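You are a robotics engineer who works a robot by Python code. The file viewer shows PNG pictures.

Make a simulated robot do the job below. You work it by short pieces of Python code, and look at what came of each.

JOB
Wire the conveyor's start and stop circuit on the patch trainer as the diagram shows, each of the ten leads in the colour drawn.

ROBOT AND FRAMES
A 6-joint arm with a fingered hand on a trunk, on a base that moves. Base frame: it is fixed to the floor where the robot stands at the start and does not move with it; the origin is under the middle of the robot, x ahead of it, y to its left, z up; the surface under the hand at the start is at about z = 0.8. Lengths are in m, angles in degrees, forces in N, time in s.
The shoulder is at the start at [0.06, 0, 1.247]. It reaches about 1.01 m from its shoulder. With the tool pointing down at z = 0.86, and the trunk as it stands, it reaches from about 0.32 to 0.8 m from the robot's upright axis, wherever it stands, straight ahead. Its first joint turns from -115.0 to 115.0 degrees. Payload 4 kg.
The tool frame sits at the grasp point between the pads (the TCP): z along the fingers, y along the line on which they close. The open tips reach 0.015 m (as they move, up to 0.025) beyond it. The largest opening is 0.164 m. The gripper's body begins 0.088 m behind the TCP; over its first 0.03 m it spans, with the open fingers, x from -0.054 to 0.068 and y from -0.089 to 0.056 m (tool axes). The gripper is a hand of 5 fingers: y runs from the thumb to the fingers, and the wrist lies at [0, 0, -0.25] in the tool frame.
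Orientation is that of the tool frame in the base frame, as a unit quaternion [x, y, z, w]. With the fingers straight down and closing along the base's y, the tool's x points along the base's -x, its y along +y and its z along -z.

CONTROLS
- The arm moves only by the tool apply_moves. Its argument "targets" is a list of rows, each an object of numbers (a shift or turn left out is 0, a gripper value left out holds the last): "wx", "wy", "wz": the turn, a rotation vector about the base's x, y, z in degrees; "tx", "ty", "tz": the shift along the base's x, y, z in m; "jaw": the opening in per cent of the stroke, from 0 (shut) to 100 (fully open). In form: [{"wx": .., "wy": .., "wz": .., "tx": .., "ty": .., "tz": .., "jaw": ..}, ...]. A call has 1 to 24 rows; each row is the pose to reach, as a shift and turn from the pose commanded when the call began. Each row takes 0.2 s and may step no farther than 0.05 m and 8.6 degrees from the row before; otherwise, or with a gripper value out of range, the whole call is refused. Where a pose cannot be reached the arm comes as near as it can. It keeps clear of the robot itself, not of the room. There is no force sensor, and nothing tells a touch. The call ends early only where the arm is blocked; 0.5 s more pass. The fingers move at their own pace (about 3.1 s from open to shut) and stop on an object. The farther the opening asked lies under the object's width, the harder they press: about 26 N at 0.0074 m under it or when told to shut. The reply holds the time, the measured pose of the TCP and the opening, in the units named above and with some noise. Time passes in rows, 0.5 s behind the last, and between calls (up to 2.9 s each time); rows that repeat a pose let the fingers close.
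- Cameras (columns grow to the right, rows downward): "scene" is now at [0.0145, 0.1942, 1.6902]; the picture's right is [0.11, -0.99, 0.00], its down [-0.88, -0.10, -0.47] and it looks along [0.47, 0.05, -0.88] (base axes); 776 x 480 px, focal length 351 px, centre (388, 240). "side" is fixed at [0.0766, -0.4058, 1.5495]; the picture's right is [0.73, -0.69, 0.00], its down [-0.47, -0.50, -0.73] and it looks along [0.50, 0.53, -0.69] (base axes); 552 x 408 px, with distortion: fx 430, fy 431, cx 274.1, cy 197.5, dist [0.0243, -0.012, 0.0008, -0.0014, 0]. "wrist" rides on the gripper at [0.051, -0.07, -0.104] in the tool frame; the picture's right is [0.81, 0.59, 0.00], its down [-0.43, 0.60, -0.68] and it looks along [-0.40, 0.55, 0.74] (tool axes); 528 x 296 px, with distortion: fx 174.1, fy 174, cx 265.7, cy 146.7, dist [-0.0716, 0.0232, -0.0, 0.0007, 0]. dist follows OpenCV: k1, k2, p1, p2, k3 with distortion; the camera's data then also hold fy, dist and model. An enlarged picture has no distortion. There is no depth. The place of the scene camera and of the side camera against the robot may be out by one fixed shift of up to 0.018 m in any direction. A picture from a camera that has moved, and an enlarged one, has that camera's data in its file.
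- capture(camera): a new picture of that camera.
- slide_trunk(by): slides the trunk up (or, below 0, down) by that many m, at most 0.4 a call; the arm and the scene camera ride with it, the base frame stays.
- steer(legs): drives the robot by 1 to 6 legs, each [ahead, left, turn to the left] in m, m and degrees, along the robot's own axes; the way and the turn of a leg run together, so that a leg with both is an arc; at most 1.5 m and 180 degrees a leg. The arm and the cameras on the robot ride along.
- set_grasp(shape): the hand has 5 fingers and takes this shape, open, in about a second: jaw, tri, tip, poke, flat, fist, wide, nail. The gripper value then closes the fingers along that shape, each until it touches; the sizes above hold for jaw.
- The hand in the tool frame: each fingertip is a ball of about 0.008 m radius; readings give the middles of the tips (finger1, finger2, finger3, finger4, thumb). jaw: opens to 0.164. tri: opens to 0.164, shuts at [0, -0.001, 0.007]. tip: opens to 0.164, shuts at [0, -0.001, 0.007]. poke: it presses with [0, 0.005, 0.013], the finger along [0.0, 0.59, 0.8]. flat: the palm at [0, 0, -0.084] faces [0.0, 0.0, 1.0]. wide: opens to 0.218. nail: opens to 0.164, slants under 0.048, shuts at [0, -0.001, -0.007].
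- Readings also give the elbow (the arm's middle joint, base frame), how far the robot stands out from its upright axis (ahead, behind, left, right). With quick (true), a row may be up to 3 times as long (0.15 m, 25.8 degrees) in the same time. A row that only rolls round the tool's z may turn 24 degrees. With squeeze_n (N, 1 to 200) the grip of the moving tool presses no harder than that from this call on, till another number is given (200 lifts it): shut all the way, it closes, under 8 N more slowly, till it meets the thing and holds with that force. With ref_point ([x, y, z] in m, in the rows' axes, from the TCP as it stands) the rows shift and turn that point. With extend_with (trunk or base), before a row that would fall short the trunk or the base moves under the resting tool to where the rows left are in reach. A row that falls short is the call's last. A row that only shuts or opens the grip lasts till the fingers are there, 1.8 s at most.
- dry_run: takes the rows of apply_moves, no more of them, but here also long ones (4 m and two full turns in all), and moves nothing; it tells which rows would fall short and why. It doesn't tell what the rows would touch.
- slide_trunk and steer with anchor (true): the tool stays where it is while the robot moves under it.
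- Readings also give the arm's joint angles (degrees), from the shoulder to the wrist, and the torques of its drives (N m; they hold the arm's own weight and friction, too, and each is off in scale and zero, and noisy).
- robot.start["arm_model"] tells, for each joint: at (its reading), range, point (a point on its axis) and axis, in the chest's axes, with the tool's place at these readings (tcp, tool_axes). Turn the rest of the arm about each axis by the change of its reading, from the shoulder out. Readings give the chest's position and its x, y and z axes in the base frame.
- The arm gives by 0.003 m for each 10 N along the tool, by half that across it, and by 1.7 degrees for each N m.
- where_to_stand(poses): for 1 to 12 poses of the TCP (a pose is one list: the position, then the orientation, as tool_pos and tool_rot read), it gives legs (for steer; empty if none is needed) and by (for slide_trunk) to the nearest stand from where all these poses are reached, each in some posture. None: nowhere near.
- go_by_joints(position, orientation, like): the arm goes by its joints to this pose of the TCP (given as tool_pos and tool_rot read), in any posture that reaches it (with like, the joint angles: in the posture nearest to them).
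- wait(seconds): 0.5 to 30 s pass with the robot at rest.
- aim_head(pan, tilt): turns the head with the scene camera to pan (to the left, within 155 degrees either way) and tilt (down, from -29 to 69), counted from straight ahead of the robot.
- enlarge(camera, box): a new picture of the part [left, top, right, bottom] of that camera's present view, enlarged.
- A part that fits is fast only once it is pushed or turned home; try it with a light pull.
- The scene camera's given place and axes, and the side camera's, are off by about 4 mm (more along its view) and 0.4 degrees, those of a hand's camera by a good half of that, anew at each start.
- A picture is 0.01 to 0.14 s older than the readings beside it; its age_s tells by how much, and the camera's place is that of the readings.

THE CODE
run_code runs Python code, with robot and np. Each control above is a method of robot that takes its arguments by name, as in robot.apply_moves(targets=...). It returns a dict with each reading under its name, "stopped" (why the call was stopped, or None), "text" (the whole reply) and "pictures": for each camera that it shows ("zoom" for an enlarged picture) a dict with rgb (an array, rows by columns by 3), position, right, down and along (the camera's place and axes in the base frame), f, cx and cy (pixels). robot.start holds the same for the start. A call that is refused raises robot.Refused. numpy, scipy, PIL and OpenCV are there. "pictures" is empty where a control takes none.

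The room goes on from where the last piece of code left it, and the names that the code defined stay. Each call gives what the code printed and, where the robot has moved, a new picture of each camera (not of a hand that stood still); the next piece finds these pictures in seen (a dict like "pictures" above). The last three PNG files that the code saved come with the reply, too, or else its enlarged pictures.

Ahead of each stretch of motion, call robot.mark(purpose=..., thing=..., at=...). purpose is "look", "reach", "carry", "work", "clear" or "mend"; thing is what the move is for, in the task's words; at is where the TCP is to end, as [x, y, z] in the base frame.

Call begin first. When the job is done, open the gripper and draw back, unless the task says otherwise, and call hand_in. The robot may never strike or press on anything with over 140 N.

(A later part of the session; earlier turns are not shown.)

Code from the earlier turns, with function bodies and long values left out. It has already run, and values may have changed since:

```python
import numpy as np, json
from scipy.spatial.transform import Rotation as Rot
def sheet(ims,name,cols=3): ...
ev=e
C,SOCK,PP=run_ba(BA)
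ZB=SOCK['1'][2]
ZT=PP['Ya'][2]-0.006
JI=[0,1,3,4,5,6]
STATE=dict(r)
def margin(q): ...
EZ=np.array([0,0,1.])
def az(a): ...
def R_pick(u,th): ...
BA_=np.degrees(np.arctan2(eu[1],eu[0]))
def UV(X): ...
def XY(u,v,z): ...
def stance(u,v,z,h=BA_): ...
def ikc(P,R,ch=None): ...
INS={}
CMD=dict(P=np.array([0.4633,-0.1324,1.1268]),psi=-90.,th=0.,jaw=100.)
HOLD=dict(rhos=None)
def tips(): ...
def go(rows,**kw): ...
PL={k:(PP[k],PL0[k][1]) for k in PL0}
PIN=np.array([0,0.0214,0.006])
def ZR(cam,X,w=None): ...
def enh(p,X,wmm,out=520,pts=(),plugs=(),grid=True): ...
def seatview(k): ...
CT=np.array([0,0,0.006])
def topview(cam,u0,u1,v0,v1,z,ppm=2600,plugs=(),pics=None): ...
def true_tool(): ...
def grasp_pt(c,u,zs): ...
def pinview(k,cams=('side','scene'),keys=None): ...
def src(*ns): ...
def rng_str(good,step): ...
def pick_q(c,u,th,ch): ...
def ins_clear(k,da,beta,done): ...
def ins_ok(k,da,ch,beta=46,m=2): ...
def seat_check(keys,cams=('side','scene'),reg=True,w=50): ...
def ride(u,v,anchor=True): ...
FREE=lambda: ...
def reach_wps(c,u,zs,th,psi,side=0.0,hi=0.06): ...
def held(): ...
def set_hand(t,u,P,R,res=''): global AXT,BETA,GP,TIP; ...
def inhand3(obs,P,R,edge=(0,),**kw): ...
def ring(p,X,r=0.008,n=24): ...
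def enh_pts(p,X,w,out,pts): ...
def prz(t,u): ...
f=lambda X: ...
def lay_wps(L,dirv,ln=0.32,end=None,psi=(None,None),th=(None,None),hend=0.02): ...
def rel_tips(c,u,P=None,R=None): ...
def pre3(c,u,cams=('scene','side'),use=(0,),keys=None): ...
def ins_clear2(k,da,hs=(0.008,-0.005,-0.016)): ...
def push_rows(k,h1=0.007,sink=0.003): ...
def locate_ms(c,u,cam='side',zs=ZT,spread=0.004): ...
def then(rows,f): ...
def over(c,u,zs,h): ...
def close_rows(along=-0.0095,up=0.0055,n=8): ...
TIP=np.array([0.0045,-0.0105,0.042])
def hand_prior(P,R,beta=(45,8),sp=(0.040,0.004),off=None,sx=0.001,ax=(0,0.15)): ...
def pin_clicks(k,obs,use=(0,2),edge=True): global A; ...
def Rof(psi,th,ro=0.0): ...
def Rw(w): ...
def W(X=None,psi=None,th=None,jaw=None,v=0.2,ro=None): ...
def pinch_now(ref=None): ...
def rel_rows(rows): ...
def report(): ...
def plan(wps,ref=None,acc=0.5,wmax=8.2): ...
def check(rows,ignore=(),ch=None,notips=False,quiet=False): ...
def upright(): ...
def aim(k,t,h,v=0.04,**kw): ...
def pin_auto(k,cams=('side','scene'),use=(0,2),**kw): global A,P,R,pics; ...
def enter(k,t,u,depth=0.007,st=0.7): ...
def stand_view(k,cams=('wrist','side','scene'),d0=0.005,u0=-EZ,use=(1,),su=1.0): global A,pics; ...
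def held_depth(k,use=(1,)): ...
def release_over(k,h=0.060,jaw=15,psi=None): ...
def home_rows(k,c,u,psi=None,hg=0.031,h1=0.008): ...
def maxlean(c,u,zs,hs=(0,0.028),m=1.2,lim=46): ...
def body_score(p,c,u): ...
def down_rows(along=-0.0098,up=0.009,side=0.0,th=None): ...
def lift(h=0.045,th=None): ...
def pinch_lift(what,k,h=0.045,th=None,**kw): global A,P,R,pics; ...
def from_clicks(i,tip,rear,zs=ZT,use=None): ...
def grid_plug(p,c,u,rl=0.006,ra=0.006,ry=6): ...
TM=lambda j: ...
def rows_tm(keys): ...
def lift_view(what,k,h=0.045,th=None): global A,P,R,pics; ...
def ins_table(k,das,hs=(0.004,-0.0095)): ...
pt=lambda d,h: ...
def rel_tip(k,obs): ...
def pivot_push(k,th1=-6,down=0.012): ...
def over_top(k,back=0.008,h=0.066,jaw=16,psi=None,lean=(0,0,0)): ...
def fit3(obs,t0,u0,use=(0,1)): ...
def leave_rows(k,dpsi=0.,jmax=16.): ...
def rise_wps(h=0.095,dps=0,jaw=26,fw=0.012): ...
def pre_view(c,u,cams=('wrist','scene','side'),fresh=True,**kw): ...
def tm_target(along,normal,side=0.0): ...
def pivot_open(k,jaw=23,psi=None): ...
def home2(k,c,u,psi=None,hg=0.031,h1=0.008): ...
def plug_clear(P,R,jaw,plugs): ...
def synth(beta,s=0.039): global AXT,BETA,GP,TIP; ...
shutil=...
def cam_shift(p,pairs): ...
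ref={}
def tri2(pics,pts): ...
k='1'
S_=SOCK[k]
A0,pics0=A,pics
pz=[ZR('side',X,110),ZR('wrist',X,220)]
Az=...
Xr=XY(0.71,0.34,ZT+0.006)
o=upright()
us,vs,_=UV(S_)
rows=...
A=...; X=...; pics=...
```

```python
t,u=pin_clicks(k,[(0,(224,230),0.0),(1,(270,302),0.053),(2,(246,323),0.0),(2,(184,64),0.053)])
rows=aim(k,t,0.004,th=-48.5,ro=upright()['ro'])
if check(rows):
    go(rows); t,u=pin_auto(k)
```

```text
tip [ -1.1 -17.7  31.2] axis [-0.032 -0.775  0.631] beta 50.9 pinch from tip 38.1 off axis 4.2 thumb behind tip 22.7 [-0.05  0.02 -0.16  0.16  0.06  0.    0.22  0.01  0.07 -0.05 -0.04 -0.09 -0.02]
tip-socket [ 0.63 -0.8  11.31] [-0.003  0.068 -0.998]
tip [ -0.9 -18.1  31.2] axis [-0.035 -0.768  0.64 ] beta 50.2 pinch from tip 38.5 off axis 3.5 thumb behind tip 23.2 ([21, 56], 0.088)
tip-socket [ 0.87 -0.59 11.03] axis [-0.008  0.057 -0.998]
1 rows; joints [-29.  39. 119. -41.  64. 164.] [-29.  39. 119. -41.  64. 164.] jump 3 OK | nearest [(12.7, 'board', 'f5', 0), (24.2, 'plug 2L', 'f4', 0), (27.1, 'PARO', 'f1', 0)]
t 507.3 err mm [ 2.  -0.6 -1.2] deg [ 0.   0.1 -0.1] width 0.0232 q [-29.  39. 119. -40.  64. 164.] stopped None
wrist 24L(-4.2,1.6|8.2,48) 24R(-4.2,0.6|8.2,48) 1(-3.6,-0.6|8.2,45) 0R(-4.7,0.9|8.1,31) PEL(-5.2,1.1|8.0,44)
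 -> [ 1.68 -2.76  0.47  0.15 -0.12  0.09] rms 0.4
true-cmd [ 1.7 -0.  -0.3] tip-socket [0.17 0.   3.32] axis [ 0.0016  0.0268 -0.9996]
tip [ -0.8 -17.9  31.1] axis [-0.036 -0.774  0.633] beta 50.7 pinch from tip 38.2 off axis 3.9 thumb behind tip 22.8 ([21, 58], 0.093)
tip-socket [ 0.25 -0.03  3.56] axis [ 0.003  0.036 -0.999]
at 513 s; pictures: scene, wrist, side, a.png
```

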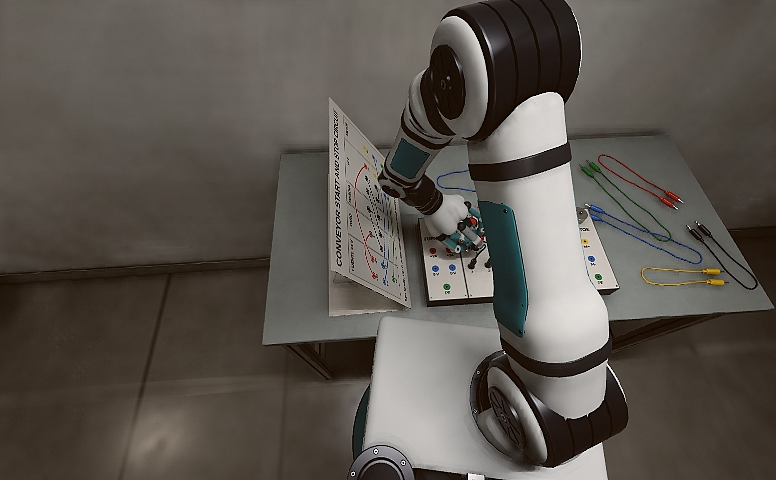

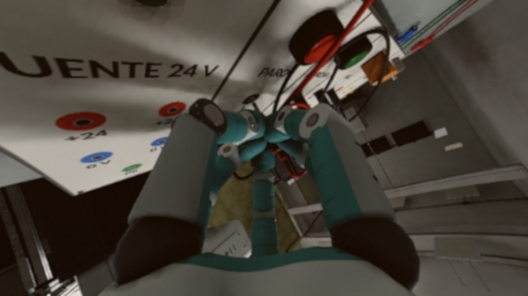

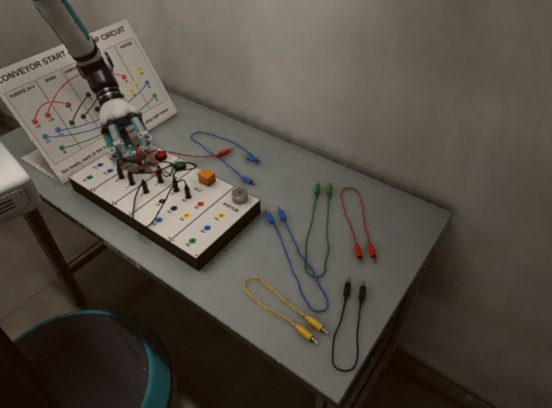

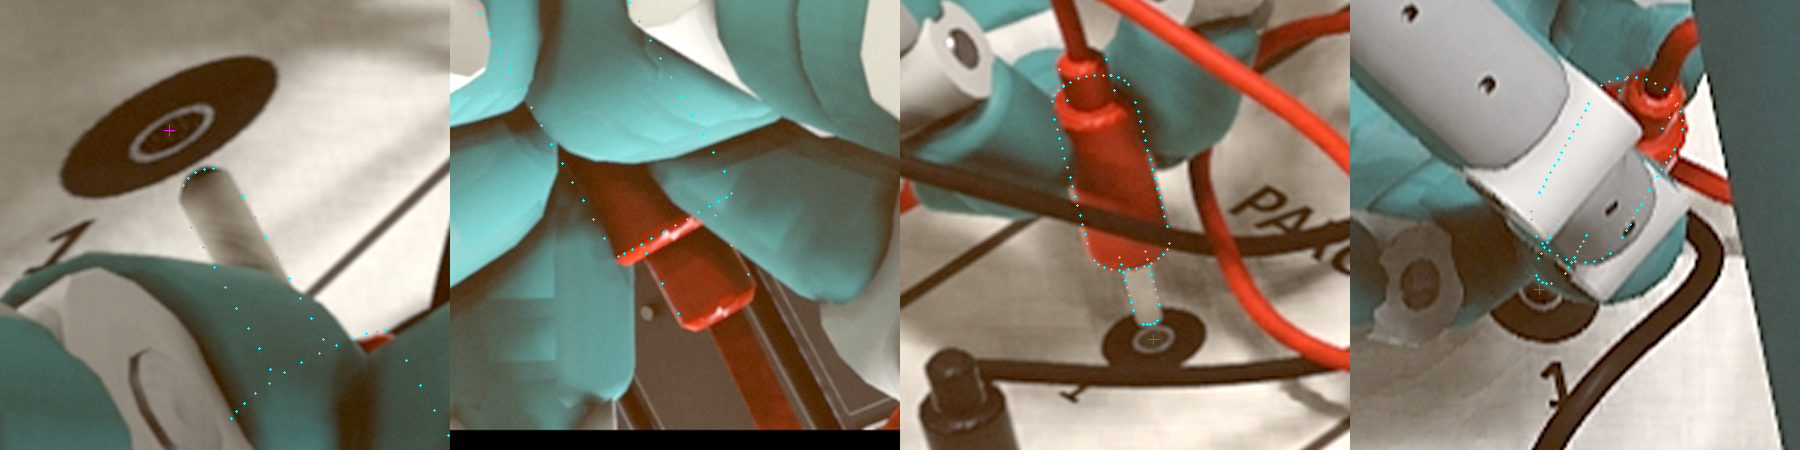

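```python
rows=enter(k,t,u,depth=0.0065)
if check(rows):
    robot.mark(purpose='work',thing='red plug into socket 1',at=[float(x) for x in rows[-1]['P']]); go(rows); tips()
    c,u=stand_view(k,use=(1,),su=0.3,d0=0.006); c,u=held_depth(k)
```

```text
4 rows; joints [-29.  40. 118. -41.  63. 164.] [-29.  41. 119. -41.  63. 165.] jump 1 OK | nearest [(2.6, 'board', 'f5', 3), (18.6, 'PARO', 'f1', 3), (20.6, 'plug 2L', 'f3', 3)]
t 514.4 err mm [ 2.5 -0.4  0.6] deg [0.  0.2 0. ] width 0.0232 q [-29.  40. 118. -41.  63. 164.] stopped None
tips mm [[8.4, -2.5, 1.1], [11.8, 9.4, 3.3], [-11.0, 8.9, 4.5], [-8.6, -2.5, 0.9], [-0.2, -11.2, 3.3]]
depth 1.8 axis [ 0.059  0.124 -0.991] [57] 0.092
depth by hand 5.7 fit 2.5 axis [ 0.056  0.117 -0.992] [57] 0.103 tip xy [0.1 0.5]
at 518 s; pictures: scene, wrist, side, a.png
```

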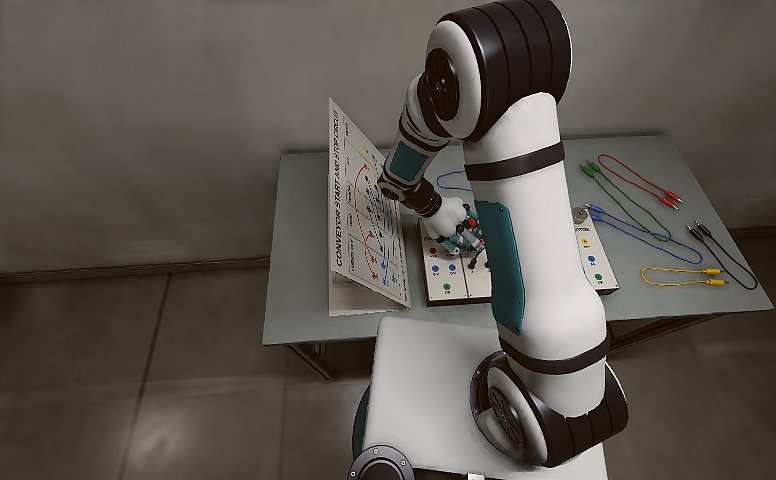

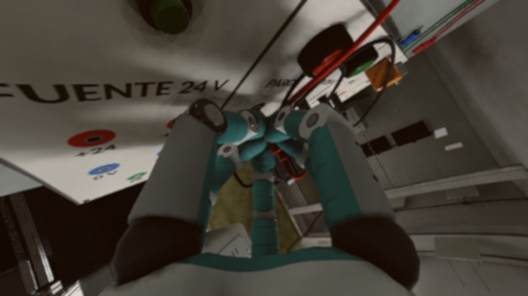

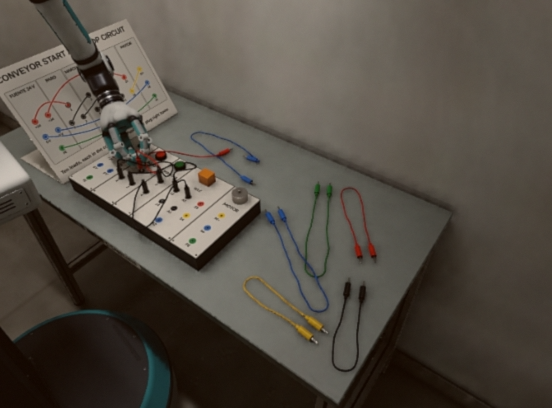

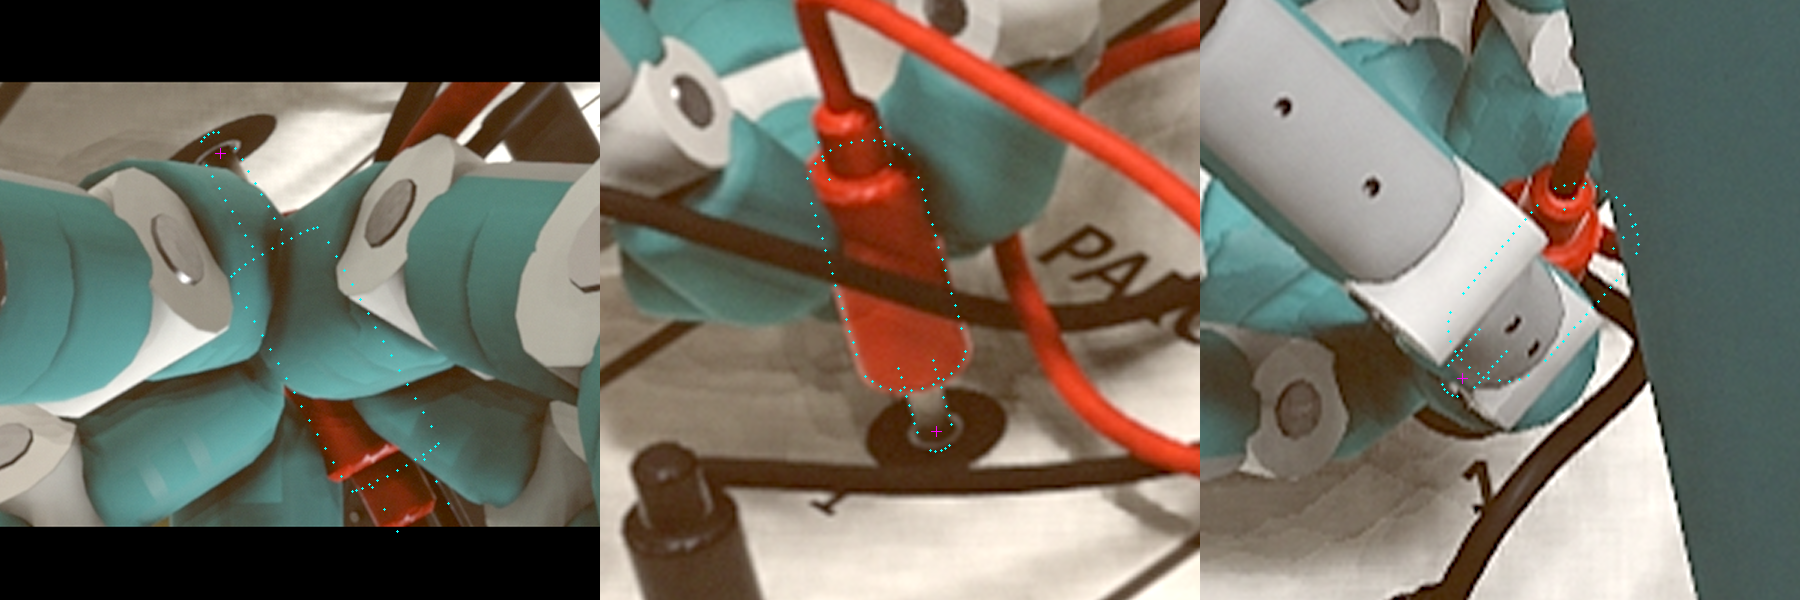

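```python
def release_over(k,h=0.060,jaw=15,psi=None,d1=0.):
    S_=SOCK[k]; T=np.array(STATE['fingertips']); MID=(T[1]+T[2])/2; g0=pinch_now(MID); d=az(CMD['psi']); th0=CMD['th']; ro0=CMD['ro']
    P,R=true_tool(); off=(P-CMD['P'])*[1,1,0]; ps=CMD['psi'] if psi is None else psi
    fin=S_+EZ*h-off+Rof(ps,0)@(MID-CT)
    m1=g0+d*0.0045-EZ*0.0038; m2=g0+d*0.011-EZ*0.003; m3=g0+d*0.013; m3[2]=S_[2]+h-0.012; m4=(m3+fin)/2; m4[2]=fin[2]+0.001
    return plan([W(m1,th=th0+d1,v=0.015),W(m2,th=th0+5+d1,v=0.02),W(m3,th=th0*0.5,ro=ro0*0.5,v=0.06),W(m4,th=th0*0.2,ro=ro0*0.2,jaw=6,psi=(ps+CMD['psi'])/2,v=0.06),W(fin,th=0,ro=0,jaw=jaw,psi=ps,v=0.05)],ref=MID,wmax=6.5)
rows=release_over(k,d1=3.0)
if check(rows):
    go(rows); tips(); c,u=stand_view(k,use=(0,1),su=0.3,d0=0.006)
```

```text
11 rows; joints [-29.  14. 119. -41.  29. 104.] [ -3.  41. 137.   0.  62. 164.] jump 12 OK | nearest [(2.0, 'board', 'f5', 0), (18.1, 'PARO', 'f1', 0), (19.9, 'plug 2L', 'f3', 1)]
t 522.7 err mm [ 1.4 -1.4 -0.1] deg [ 0.1 -0.1 -0.2] width 0.0238 q [ -3.  13. 137.   0.  30. 104.] stopped None
tips mm [[18.9, -5.9, 7.3], [11.0, 14.1, 7.9], [-12.7, 17.2, 6.3], [-18.7, -6.6, 5.9], [-0.1, -20.5, 6.4]]
depth 5.7 axis [ 0.006  0.044 -0.999] [30, 50] 0.108
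at 523 s; pictures: scene, wrist, side, a.png
```

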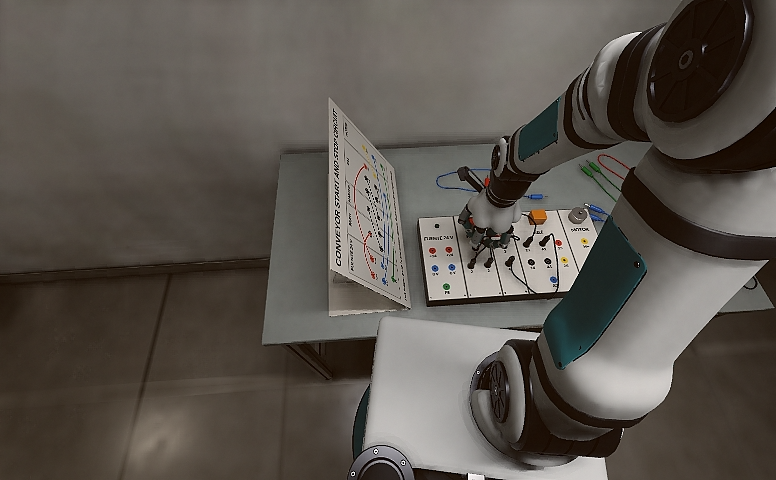

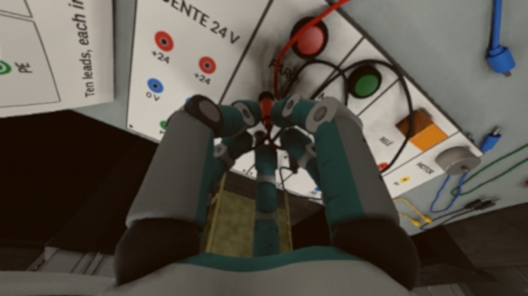

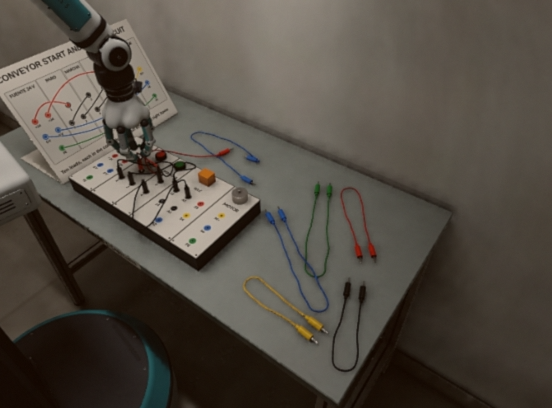

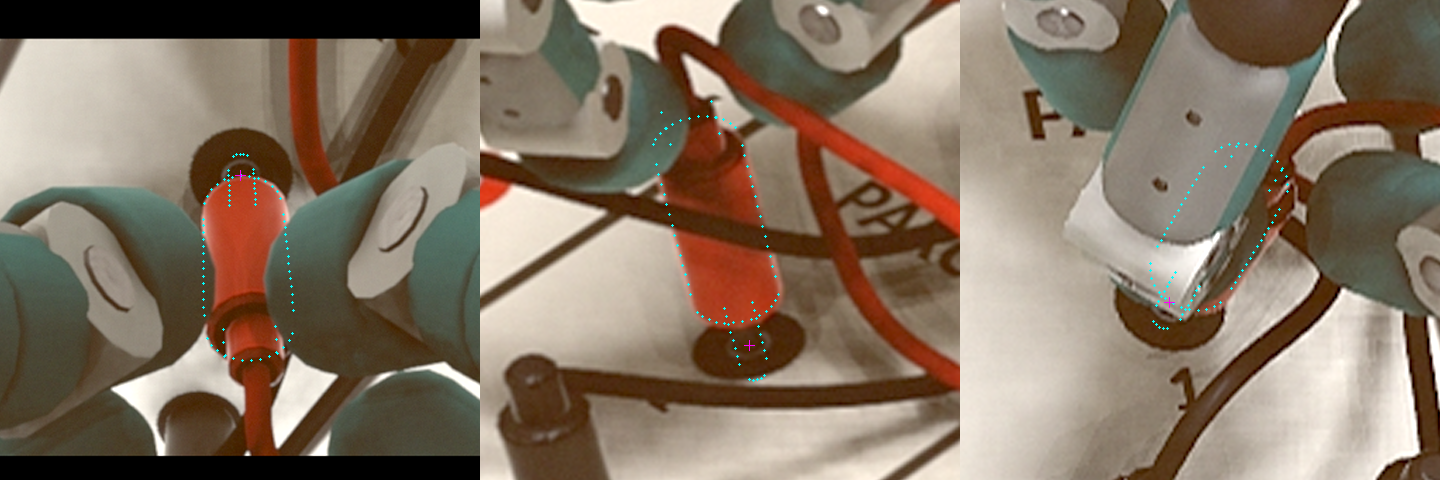

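```python
rows,n1=home_rows(k,c,u); HOLD['rhos']=None
for i in range(n1): rows[i]['jaw']=15-3*(i+1)/n1
check(rows)
go(rows,squeeze_n=200); tips(); A,hw,hd,hs=seatview(k)
```

```text
14 rows; joints [ -3.  15. 136.   0.  21. 104.] [ -3.  23. 137.   0.  28. 104.] jump 2 OK | nearest [(-1.3, 'board', 'f1tip', 13), (1.3, 'plug 2R', 'f3', 13), (4.5, 'plug 2L', 'f4', 13)]
t 526.5 err mm [ 1.2 -1.8 12.4] deg [-0.1 -0.1 -0.1] width 0.0042 q [ -3.  20. 136.  -0.  23. 105.] stopped None
tips mm [[10.9, -2.7, 6.4], [7.0, 8.5, 8.1], [-7.0, 8.6, 6.9], [-9.9, -2.7, 7.7], [0.6, -10.3, 6.8]]
tips over socket [[11.7, -1.5, 20.1], [3.8, -10.4, 18.4], [-9.2, -5.2, 19.6], [-7.6, 6.3, 18.7], [5.0, 9.4, 19.6]]
at 527 s; pictures: scene, wrist, side, a.png
```

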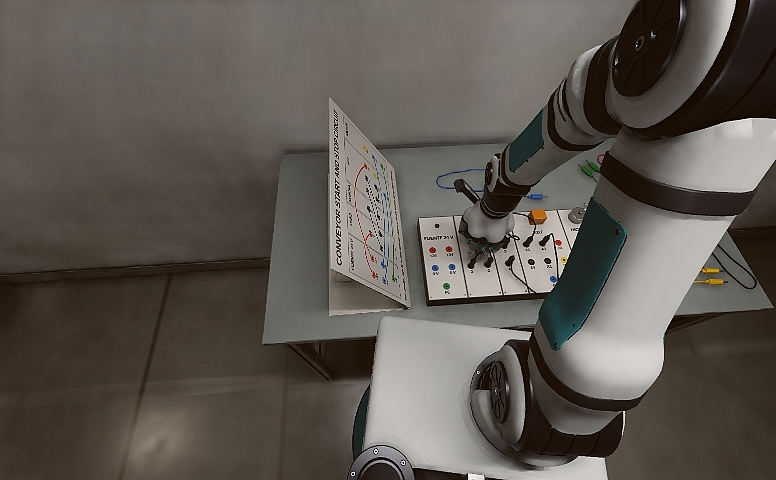

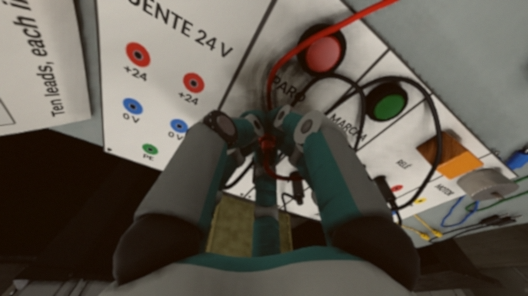

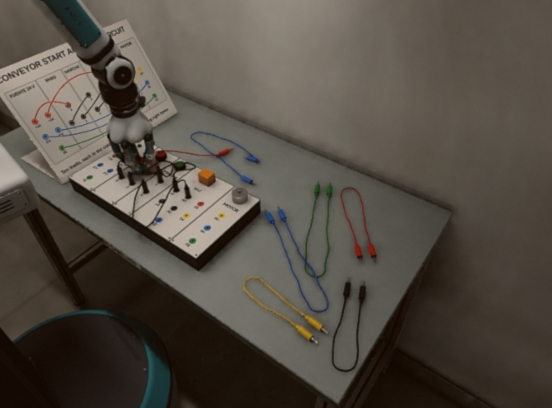

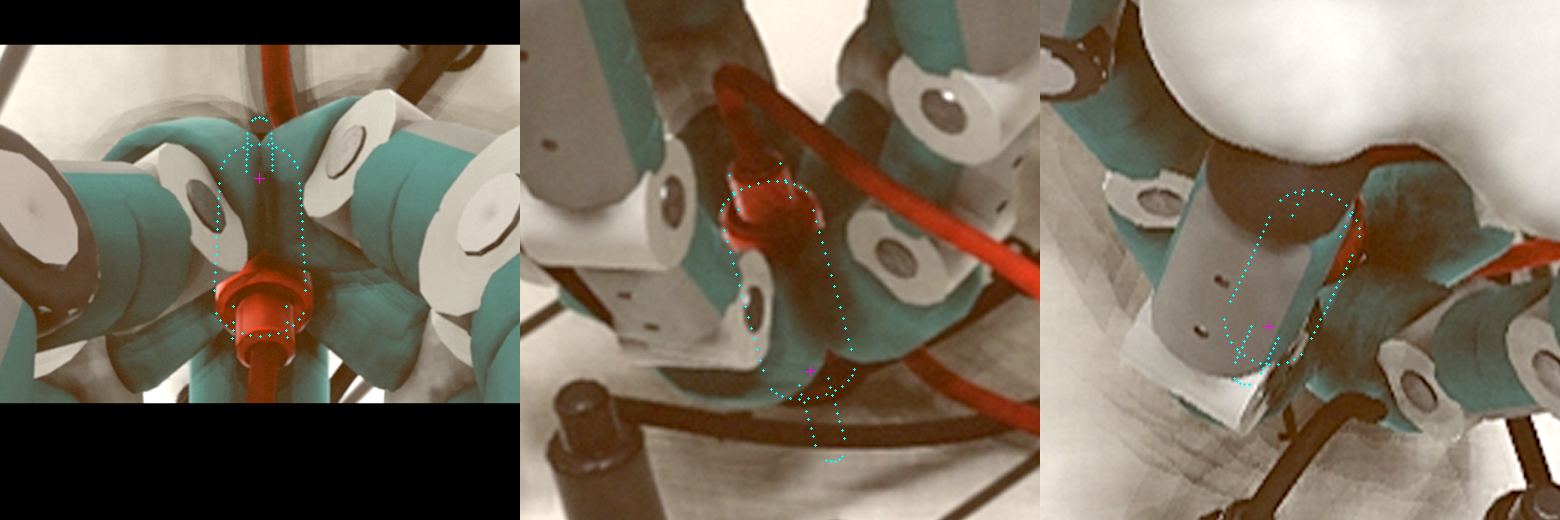

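```python
INS['1']=1
topview('side',0.52,0.80,0.12,0.45,ZT+0.005,3000).save('b.png')
X=XY(0.67,0.29,ZT+0.006); pics=[ZR('side',X)]; A=[enh(pics[0],X,140,out=800)]; sheet([A[0][0]],'a.png')
```

```text
at 527 s; pictures: b.png, a.png
```

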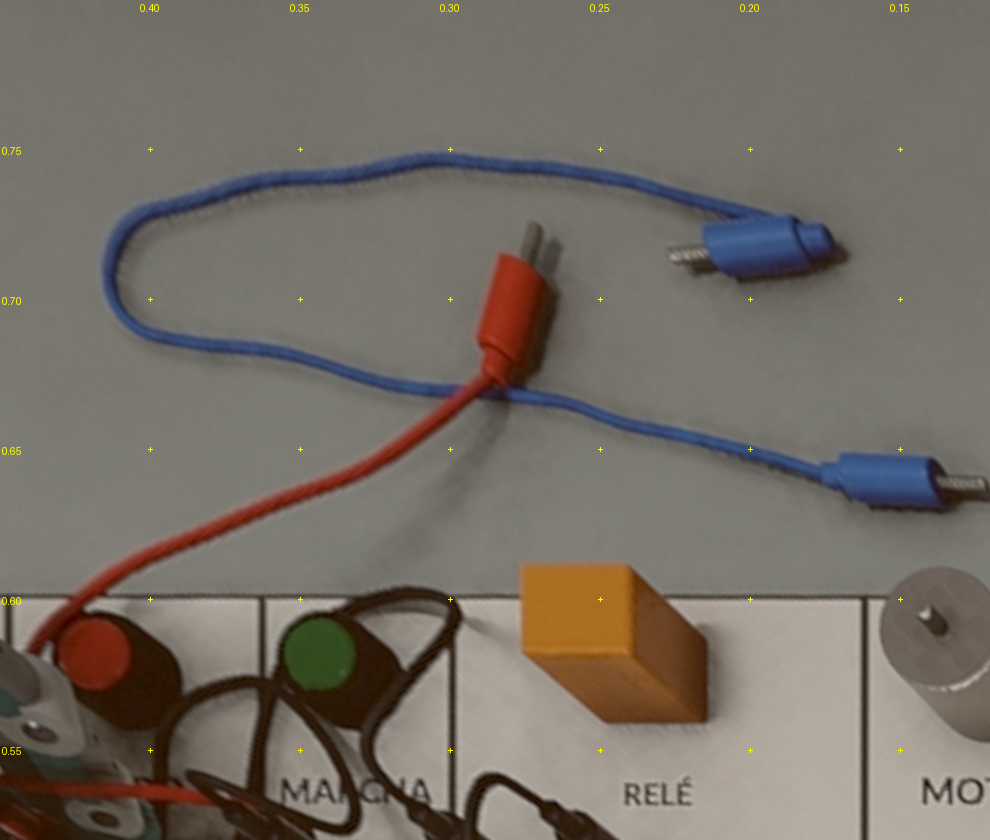

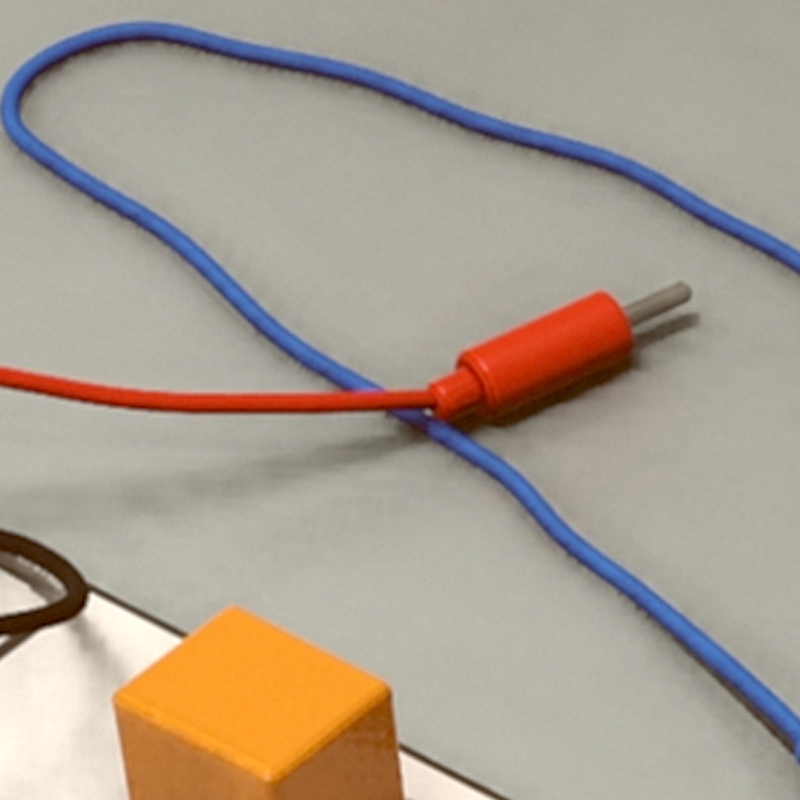

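```python
c,u=from_clicks(0,(688,292),(436,402)); c,u,sc=grid_plug(pics[0],c,u,rl=0.002,ra=0.003,ry=2); print(UV(c),np.degrees(np.arctan2(u[1],u[0]))-BA_,sc)
synth(45)
for st in [(0.065,0.42,1.16),(0.065,0.34,1.16),(0.065,0.28,1.16),(0.05,0.2,1.13),(0.03,0.12,1.11),(0.0,0.08,1.097)]:
    ch=stance(*st,h=0); s=''
    for dps in (0,-12):
        q=pick_q(c,Rot.from_rotvec(EZ*np.radians(dps)).apply(u),44,ch); s+=' pick%d '%dps+str(None if q is None else np.round(q[JI]).astype(int).tolist())
    print(st,s)
    for da in (110,120,130):
        qs=[ikc(SOCK['24L']-Rof(BA_+180+da,-45*f)@TIP+EZ*(1-f)*0.02,Rof(BA_+180+da,-45*f),ch) for f in (1,0.5,0)]
        print('    24L',da,[None if q is None else np.round(q[JI]).astype(int).tolist() for q in qs])
```

```text
[0.695  0.2784 0.8035] -16.1 [65] 0.034
[0.6962 0.2789 0.8035] -16.138884422979856 4.711112976074219
(0.065, 0.42, 1.16)  pick0 [1, 45, 121, -173, 29, -3] pick-12 [-4, 45, 119, -149, 30, -12]
    24L 110 [[6, 38, 121, 42, 60, -160], [-6, 24, 131, 33, 40, -143], [-22, 16, 137, 0, 27, -98]]
    24L 120 [[3, 40, 116, 35, 64, -160], [-7, 25, 129, 28, 43, -147], [-22, 16, 137, 0, 27, -108]]
    24L 130 [[0, 42, 112, 29, 67, -162], [-9, 26, 126, 24, 45, -151], [-22, 16, 138, 0, 26, -118]]
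(0.065, 0.34, 1.16)  pick0 [-10, 44, 122, -158, 31, -7] pick-12 [-15, 45, 119, -135, 32, -16]
    24L 110 [[-5, 37, 123, 50, 56, -158], [-18, 24, 131, 38, 37, -136], [-34, 19, 133, 0, 28, -86]]
    24L 120 [[-7, 39, 118, 43, 60, -158], [-19, 25, 128, 33, 40, -140], [-34, 19, 133, 0, 28, -96]]
    24L 130 [[-10, 41, 113, 37, 64, -158], [-20, 27, 126, 29, 44, -144], [-34, 18, 134, 0, 28, -106]]
(0.065, 0.28, 1.16)  pick0 [-18, 45, 121, -147, 31, -11] pick-12 [-23, 46, 118, -124, 33, -20]
    24L 110 [[-13, 37, 123, 57, 54, -156], [-26, 25, 129, 41, 35, -130], [-42, 22, 128, 0, 30, -78]]
    24L 120 [[-15, 39, 118, 49, 58, -155], [-27, 26, 126, 36, 39, -134], [-42, 22, 128, 0, 30, -88]]
    24L 130 [[-17, 41, 113, 42, 62, -156], [-28, 28, 123, 31, 43, -139], [-42, 21, 129, 0, 30, -98]]
(0.05, 0.2, 1.13)  pick0 [-28, 42, 117, -126, 29, -25] pick-12 [-32, 44, 113, -104, 33, -34]
    24L 110 [[-24, 34, 120, 61, 53, -147], [-36, 25, 121, 38, 38, -116], [-49, 25, 117, 0, 39, -71]]
    24L 120 [[-24, 37, 114, 53, 58, -147], [-36, 27, 118, 35, 42, -122], [-50, 24, 117, 0, 39, -81]]
    24L 130 [[-26, 40, 108, 46, 64, -147], [-36, 29, 115, 31, 46, -128], [-50, 24, 118, 0, 38, -91]]
(0.03, 0.12, 1.11)  pick0 [-37, 43, 109, -104, 29, -41] pick-12 [-39, 46, 103, -85, 36, -48]
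    24L 110 [[-32, 36, 112, 63, 52, -138], [-43, 29, 110, 35, 41, -104], [-55, 31, 103, 0, 47, -66]]
    24L 120 [[-32, 39, 106, 55, 59, -138], [-43, 31, 107, 32, 46, -111], [-55, 30, 103, 0, 46, -76]]
    24L 130 [[-33, 42, 99, 48, 65, -139], [-43, 33, 104, 30, 50, -118], [-55, 30, 104, 0, 46, -85]]
(0.0, 0.08, 1.097)  pick0 [-39, 46, 100, -91, 29, -54] pick-12 [-41, 49, 94, -76, 38, -58]
    24L 110 [[-35, 39, 104, 61, 54, -130], [-45, 33, 100, 32, 45, -98], [-56, 36, 92, 0, 52, -65]]
    24L 120 [[-35, 42, 96, 54, 61, -131], [-45, 35, 97, 30, 50, -106], [-56, 36, 92, 0, 52, -75]]
    24L 130 [[-36, 46, 89, 48, 68, -133], [-45, 38, 93, 28, 55, -113], [-56, 35, 93, 0, 52, -85]]
at 527 s; pictures: none, as the robot has not moved
```

```python
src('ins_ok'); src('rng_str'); print({n:(np.round(UV(p[0])[:2],3).tolist(),round(np.degrees(np.arctan2(p[1][1],p[1][0]))-BA_)) for n,p in PL.items()})
cR2,uR2=c,u
def lean_max(c,u,ch):
    g=grasp_pt(c,u,ZT); return max([th for th in np.arange(20,50.1,1) if all((q:=ikc(g+EZ*h-R_pick(u,th)@PIN,R_pick(u,th),ch)) is not None and margin(q)>1.2 for h in (0,0.03))],default=None)
PK={n:PL[n][:2] for n in PL if n[0] in 'GY' or n[:2] in ('R1','B1','K2')}; PK['R2']=(cR2,uR2); PK['B2b']=(ref['B'][0],ref['B'][1])
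for st in [(0.0,0.08,1.097),(0.06,0.08,1.16),(0.06,0.15,1.16),(0.06,0.15,1.10),(0.06,0.0,1.16),(0.065,0.25,1.16),(0.065,0.25,1.10),(0.10,0.1,1.10)]:
    ch=stance(*st,h=0); print(st,{n:lean_max(*p,ch) for n,p in PK.items()})
```

```text
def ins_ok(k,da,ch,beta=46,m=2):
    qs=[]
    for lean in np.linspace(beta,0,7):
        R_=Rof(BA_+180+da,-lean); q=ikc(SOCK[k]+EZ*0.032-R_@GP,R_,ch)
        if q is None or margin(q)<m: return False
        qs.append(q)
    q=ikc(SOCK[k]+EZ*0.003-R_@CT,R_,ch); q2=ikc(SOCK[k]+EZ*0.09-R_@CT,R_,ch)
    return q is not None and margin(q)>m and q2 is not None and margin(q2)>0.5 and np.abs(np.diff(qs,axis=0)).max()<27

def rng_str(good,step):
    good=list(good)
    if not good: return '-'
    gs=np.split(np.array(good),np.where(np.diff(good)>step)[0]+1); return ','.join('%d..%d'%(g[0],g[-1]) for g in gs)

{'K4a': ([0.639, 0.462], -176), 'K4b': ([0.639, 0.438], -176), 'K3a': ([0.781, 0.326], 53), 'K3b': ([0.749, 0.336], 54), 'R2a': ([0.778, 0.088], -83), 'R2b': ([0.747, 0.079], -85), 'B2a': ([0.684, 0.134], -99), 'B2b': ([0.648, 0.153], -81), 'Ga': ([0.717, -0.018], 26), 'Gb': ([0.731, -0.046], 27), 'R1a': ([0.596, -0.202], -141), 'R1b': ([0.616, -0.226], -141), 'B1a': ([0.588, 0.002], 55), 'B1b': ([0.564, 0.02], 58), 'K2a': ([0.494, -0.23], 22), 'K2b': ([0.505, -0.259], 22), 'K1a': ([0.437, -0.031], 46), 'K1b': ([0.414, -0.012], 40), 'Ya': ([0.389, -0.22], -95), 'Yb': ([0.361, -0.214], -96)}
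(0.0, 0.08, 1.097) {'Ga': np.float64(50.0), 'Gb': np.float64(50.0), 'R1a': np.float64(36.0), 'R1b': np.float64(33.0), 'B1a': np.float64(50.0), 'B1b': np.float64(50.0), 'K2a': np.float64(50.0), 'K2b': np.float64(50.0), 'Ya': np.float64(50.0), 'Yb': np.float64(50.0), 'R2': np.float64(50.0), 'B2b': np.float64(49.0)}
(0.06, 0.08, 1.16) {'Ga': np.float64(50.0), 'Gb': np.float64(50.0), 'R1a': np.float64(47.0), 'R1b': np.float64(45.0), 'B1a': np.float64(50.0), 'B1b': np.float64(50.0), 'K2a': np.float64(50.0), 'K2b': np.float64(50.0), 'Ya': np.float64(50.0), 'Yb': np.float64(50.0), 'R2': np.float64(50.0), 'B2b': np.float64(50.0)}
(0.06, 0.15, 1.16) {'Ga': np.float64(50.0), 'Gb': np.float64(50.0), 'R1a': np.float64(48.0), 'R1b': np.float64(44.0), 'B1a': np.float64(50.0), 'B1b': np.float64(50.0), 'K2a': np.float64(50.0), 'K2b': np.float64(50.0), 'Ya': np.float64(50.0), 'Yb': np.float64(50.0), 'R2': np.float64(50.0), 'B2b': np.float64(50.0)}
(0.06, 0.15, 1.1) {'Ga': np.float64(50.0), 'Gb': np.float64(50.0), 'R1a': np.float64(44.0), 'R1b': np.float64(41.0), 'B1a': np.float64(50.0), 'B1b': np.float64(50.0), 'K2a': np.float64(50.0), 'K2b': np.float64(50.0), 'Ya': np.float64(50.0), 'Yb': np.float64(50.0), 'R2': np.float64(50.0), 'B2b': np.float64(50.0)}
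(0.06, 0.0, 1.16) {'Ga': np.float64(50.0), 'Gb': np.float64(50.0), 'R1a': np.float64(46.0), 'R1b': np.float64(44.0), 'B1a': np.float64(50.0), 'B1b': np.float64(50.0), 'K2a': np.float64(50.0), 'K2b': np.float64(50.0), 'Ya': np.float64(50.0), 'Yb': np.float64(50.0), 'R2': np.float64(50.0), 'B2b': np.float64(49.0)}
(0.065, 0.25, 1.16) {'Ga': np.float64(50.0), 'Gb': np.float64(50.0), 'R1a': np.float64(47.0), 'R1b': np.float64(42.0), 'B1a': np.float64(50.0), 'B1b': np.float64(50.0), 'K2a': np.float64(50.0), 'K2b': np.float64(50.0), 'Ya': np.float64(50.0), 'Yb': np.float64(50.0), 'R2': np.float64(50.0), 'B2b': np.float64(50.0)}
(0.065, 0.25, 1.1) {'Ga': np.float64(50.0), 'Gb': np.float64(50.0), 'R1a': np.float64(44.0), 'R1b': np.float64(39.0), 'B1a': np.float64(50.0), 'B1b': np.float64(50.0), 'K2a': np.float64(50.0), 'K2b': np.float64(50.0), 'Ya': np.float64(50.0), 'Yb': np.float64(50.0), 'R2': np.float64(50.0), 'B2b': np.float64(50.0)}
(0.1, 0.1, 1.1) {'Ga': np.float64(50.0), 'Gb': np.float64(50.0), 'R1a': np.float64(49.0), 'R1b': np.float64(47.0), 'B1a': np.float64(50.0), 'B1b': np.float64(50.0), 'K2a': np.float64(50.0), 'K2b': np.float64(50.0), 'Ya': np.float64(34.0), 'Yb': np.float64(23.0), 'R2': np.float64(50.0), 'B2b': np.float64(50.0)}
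at 527 s; pictures: none, as the robot has not moved
```

```python
order=['24L','23','24R','A1b','14','M+','24','M-','0R','A2','0L','PER','PEL']; done=list(INS); DAS=list(range(-180,180,5)); CL={}
for k_ in order:
    CL[k_]={da:ins_clear(k_,da,46,done)[0] for da in DAS}; done=done+[k_]
    print(k_,'>=3:',rng_str([d for d in DAS if CL[k_][d]>=3],5),' >=6:',rng_str([d for d in DAS if CL[k_][d]>=6],5),' best',max(CL[k_].values()))
for st in [(0.0,0.08,1.097),(0.06,0.08,1.16),(0.04,0.1,1.16),(0.06,0.15,1.16),(0.06,0.0,1.16),(0.065,0.25,1.16),(0.0,0.08,1.16),(0.0,0.2,1.16),(0.0,-0.05,1.16)]:
    ch=stance(*st,h=0); print(st,{k_:rng_str([d for d in DAS if CL[k_][d]>=2.5 and ins_ok(k_,d,ch)],5) for k_ in order})
```

```text
24L >=3: -180..-140,-15..50,70..80,100..175  >=6: -180..-140,-10..45,75..80,100..105,115..150,175..175  best 8.6
23 >=3: 5..30,75..105,155..160,175..175  >=6: 10..20,80..95  best 8.6
24R >=3: 20..20,150..175  >=6: 160..170  best 8.2
A1b >=3: -80..-80,-60..-45,-30..25,45..85  >=6: -60..-55,-15..15,55..80  best 8.6
14 >=3: -30..-5  >=6: -15..-10  best 7.8
M+ >=3: -150..-140,-115..-110,-40..150  >=6: -35..120  best 8.6
24 >=3: 5..25,75..100  >=6: 10..15,80..90  best 8.0
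M- >=3: -30..25,45..100  >=6: -15..15,55..90  best 8.6
0R >=3: -30..5  >=6: -15..-5  best 8.6
A2 >=3: -75..-45,-30..25,45..85  >=6: -75..-55,-15..15,55..80  best 8.6
0L >=3: -20..-5  >=6: -15..-10  best 7.8
PER >=3: -100..-100,-75..-45,-30..25,45..100  >=6: -75..-55,-15..15,55..90  best 8.6
PEL >=3: -40..90  >=6: -40..-20,-5..5,20..50,65..80  best 8.6
(0.0, 0.08, 1.097) {'24L': '-15..10,80..85,95..140', '23': '75..105', '24R': '145..145', 'A1b': '-80..-80,-60..-30,70..85', '14': '-30..-25', 'M+': '-115..-110,-40..-40,45..125', '24': '75..105', 'M-': '60..105', '0R': '-35..5', 'A2': '-75..-40,85..85', '0L': '-20..-5', 'PER': '-100..-100,-75..-70,80..105', 'PEL': '-40..10,90..90'}
(0.06, 0.08, 1.16) {'24L': '-15..5,95..160', '23': '75..105,155..165', '24R': '145..160', 'A1b': '-80..-80,-60..-45', '14': '-', 'M+': '-145..-140,-115..-110,70..150', '24': '90..105', 'M-': '85..105', '0R': '-35..0', 'A2': '-', '0L': '-20..-5', 'PER': '-', 'PEL': '-40..5'}
(0.04, 0.1, 1.16) {'24L': '-15..0,95..155', '23': '75..105,155..160', '24R': '145..155', 'A1b': '-80..-80,-60..-50,85..85', '14': '-', 'M+': '-150..-140,-115..-110,60..150', '24': '80..105', 'M-': '70..105', '0R': '-35..-5', 'A2': '-', '0L': '-20..-5', 'PER': '-', 'PEL': '-40..0'}
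(0.06, 0.15, 1.16) {'24L': '-15..-5,95..160', '23': '75..105', '24R': '145..165', 'A1b': '-80..-80,85..85', '14': '-', 'M+': '-150..-140,-115..-110,55..140', '24': '85..105', 'M-': '70..105', '0R': '-35..-10', 'A2': '-', '0L': '-20..-5', 'PER': '-', 'PEL': '-40..-5'}
(0.06, 0.0, 1.16) {'24L': '-15..15,95..155', '23': '85..105,155..170', '24R': '145..155', 'A1b': '-80..-80,-60..-30', '14': '-30..-20', 'M+': '-115..-110,80..150', '24': '95..105', 'M-': '90..105', '0R': '-35..5', 'A2': '-75..-30', '0L': '-20..-5', 'PER': '-', 'PEL': '-40..15'}
(0.065, 0.25, 1.16) {'24L': '85..85,95..165', '23': '75..105', '24R': '145..170', 'A1b': '75..85', '14': '-', 'M+': '-150..-140,-115..-110,40..125', '24': '75..105', 'M-': '40..105', '0R': '-35..-35', 'A2': '-', '0L': '-', 'PER': '-', 'PEL': '-40..-30'}
(0.0, 0.08, 1.16) {'24L': '-15..5,85..85,95..145', '23': '75..105', '24R': '145..150', 'A1b': '-80..-80,-60..-40,80..85', '14': '-30..-30', 'M+': '-115..-110,55..140', '24': '75..105', 'M-': '65..105', '0R': '-35..0', 'A2': '-75..-45', '0L': '-20..-5', 'PER': '-100..-100,-75..-70,75..105', 'PEL': '-40..5'}
(0.0, 0.2, 1.16) {'24L': '-15..-15,80..85,95..150', '23': '75..105', '24R': '145..150', 'A1b': '-80..-80,-60..-60,65..85', '14': '-', 'M+': '-145..-140,-115..-110,40..120', '24': '75..105', 'M-': '45..105', '0R': '-35..-20', 'A2': '-75..-70,75..85', '0L': '-20..-15', 'PER': '-100..-100,50..105', 'PEL': '-40..-15,90..90'}
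(0.0, -0.05, 1.16) {'24L': '-15..15,85..85,95..140', '23': '75..105', '24R': '145..145', 'A1b': '-80..-80,-60..-15,85..85', '14': '-30..-10', 'M+': '-110..-110,-40..-30,70..150', '24': '85..105', 'M-': '-40..-35,80..105', '0R': '-35..5', 'A2': '-75..-15', '0L': '-20..-5', 'PER': '-100..-100,-75..-40,90..105', 'PEL': '-40..20'}
at 527 s; pictures: none, as the robot has not moved
```

```python
order=['23','24R','24L','A1b','14','M+','24','M-','0R','A2','0L','PER','PEL']; done=list(INS); CL={}
for k_ in order:
    CL[k_]={da:ins_clear(k_,da,46,done)[0] for da in DAS}; done=done+[k_]
print({k_:rng_str([d for d in DAS if CL[k_][d]>=5],5) for k_ in order})
for z_ in (1.16,1.2,1.24):
  for u_ in (0.02,0.04,0.06):
    for v_ in (-0.12,-0.06,0.0):
        ch=stance(u_,v_,z_,h=0); r_={k_:[d for d in DAS if CL[k_][d]>=5 and ins_ok(k_,d,ch)] for k_ in order}; bad=[k_ for k_ in order if not r_[k_]]
        lm={n:lean_max(*p,ch) for n,p in PK.items()}; low={n:None if x is None else int(x) for n,x in lm.items() if x is None or x<45}
        if len(bad)<=1: print((u_,v_,z_),'bad',bad,'picks',low,{k_:rng_str(g,5) for k_,g in r_.items()} if not bad else '')
```

```text
{'23': '10..25,80..100', '24R': '-180..-175,-150..-120,-35..-10,20..20,150..175', '24L': '-170..-155,-10..-10', 'A1b': '-60..-50,-20..20,50..85', '14': '-20..-10', 'M+': '-35..120', '24': '10..20,80..90', 'M-': '-20..20,50..90', '0R': '-20..0', 'A2': '-75..-50,-20..20,50..85', '0L': '-20..-10', 'PER': '-75..-50,-20..20,50..90', 'PEL': '-40..85'}
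(0.02, -0.12, 1.16) bad [] picks {'R1a': 39, 'R1b': 38, 'B2b': 34} {'23': '85..100', '24R': '-35..-10,20..20', '24L': '-10..-10', 'A1b': '-60..-50,-20..-5', '14': '-20..-10', 'M+': '-35..-20,80..120', '24': '90..90', 'M-': '-20..-20,85..90', '0R': '-20..0', 'A2': '-75..-50,-20..-5', '0L': '-20..-10', 'PER': '-75..-50', 'PEL': '-30..25'}
(0.02, -0.06, 1.16) bad [] picks {'R1a': 41, 'R1b': 39, 'B2b': 40} {'23': '80..100', '24R': '-35..-10', '24L': '-10..-10', 'A1b': '-60..-50,-20..-15', '14': '-20..-10', 'M+': '-35..-30,75..120', '24': '85..90', 'M-': '85..90', '0R': '-20..0', 'A2': '-75..-50,-20..-15', '0L': '-20..-10', 'PER': '-75..-50', 'PEL': '-40..20'}
(0.02, 0.0, 1.16) bad [] picks {'R1a': 42, 'R1b': 39} {'23': '80..100', '24R': '-35..-10,150..150', '24L': '-10..-10', 'A1b': '-60..-50,85..85', '14': '-20..-20', 'M+': '70..120', '24': '85..90', 'M-': '80..90', '0R': '-20..0', 'A2': '-75..-50', '0L': '-20..-10', 'PER': '-75..-55,90..90', 'PEL': '-40..15'}
(0.04, -0.12, 1.16) bad ['24'] picks {'R1a': 42, 'R1b': 40, 'B2b': 36} 
(0.04, -0.06, 1.16) bad [] picks {'R1a': 43, 'R1b': 41, 'B2b': 42} {'23': '85..100', '24R': '-35..-10,150..150', '24L': '-10..-10', 'A1b': '-60..-50,-20..-15', '14': '-20..-10', 'M+': '-35..-30,80..120', '24': '90..90', 'M-': '90..90', '0R': '-20..0', 'A2': '-75..-50,-20..-15', '0L': '-20..-10', 'PER': '-75..-50', 'PEL': '-40..20'}
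(0.04, 0.0, 1.16) bad ['PER'] picks {'R1a': 44, 'R1b': 42}
at 527 s; pictures: none, as the robot has not moved
```

```python
r1=leave_rows(k,0,15)
rows=then(r1,lambda:plan(rise_wps(h=0.105,jaw=22,fw=0.0)+[W(XY(0.56,0.29,ZB+0.15),psi=-205,th=12,jaw=24,v=0.2)]))
if check(rows):
    robot.mark(purpose='clear',thing='red plug in socket 1',at=[float(x) for x in rows[-1]['P']]); go(rows)
    seat_check(['1','2L','2R','3']); print(STATE['robot x, y, heading'])
```

```text
19 rows; joints [ -3.   6. 111.   0.  22.  16.] [  6.  22. 137.   7.  61. 104.] jump 10 OK | nearest [(-8.0, 'plug 1', 'f1tip', 0), (2.3, 'plug 2R', 'f3', 3), (4.1, 'board', 'f1tip', 0)]
t 531.2 err mm [ 1.1 -1.8 -0.2] deg [-0.3 -0.1  0.1] width 0.0398 q [  6.  18. 112.   4.  61.  16.] stopped None
[-0.012, 0.4268, -0.1]
at 531 s; pictures: scene, wrist, side, a.png
```

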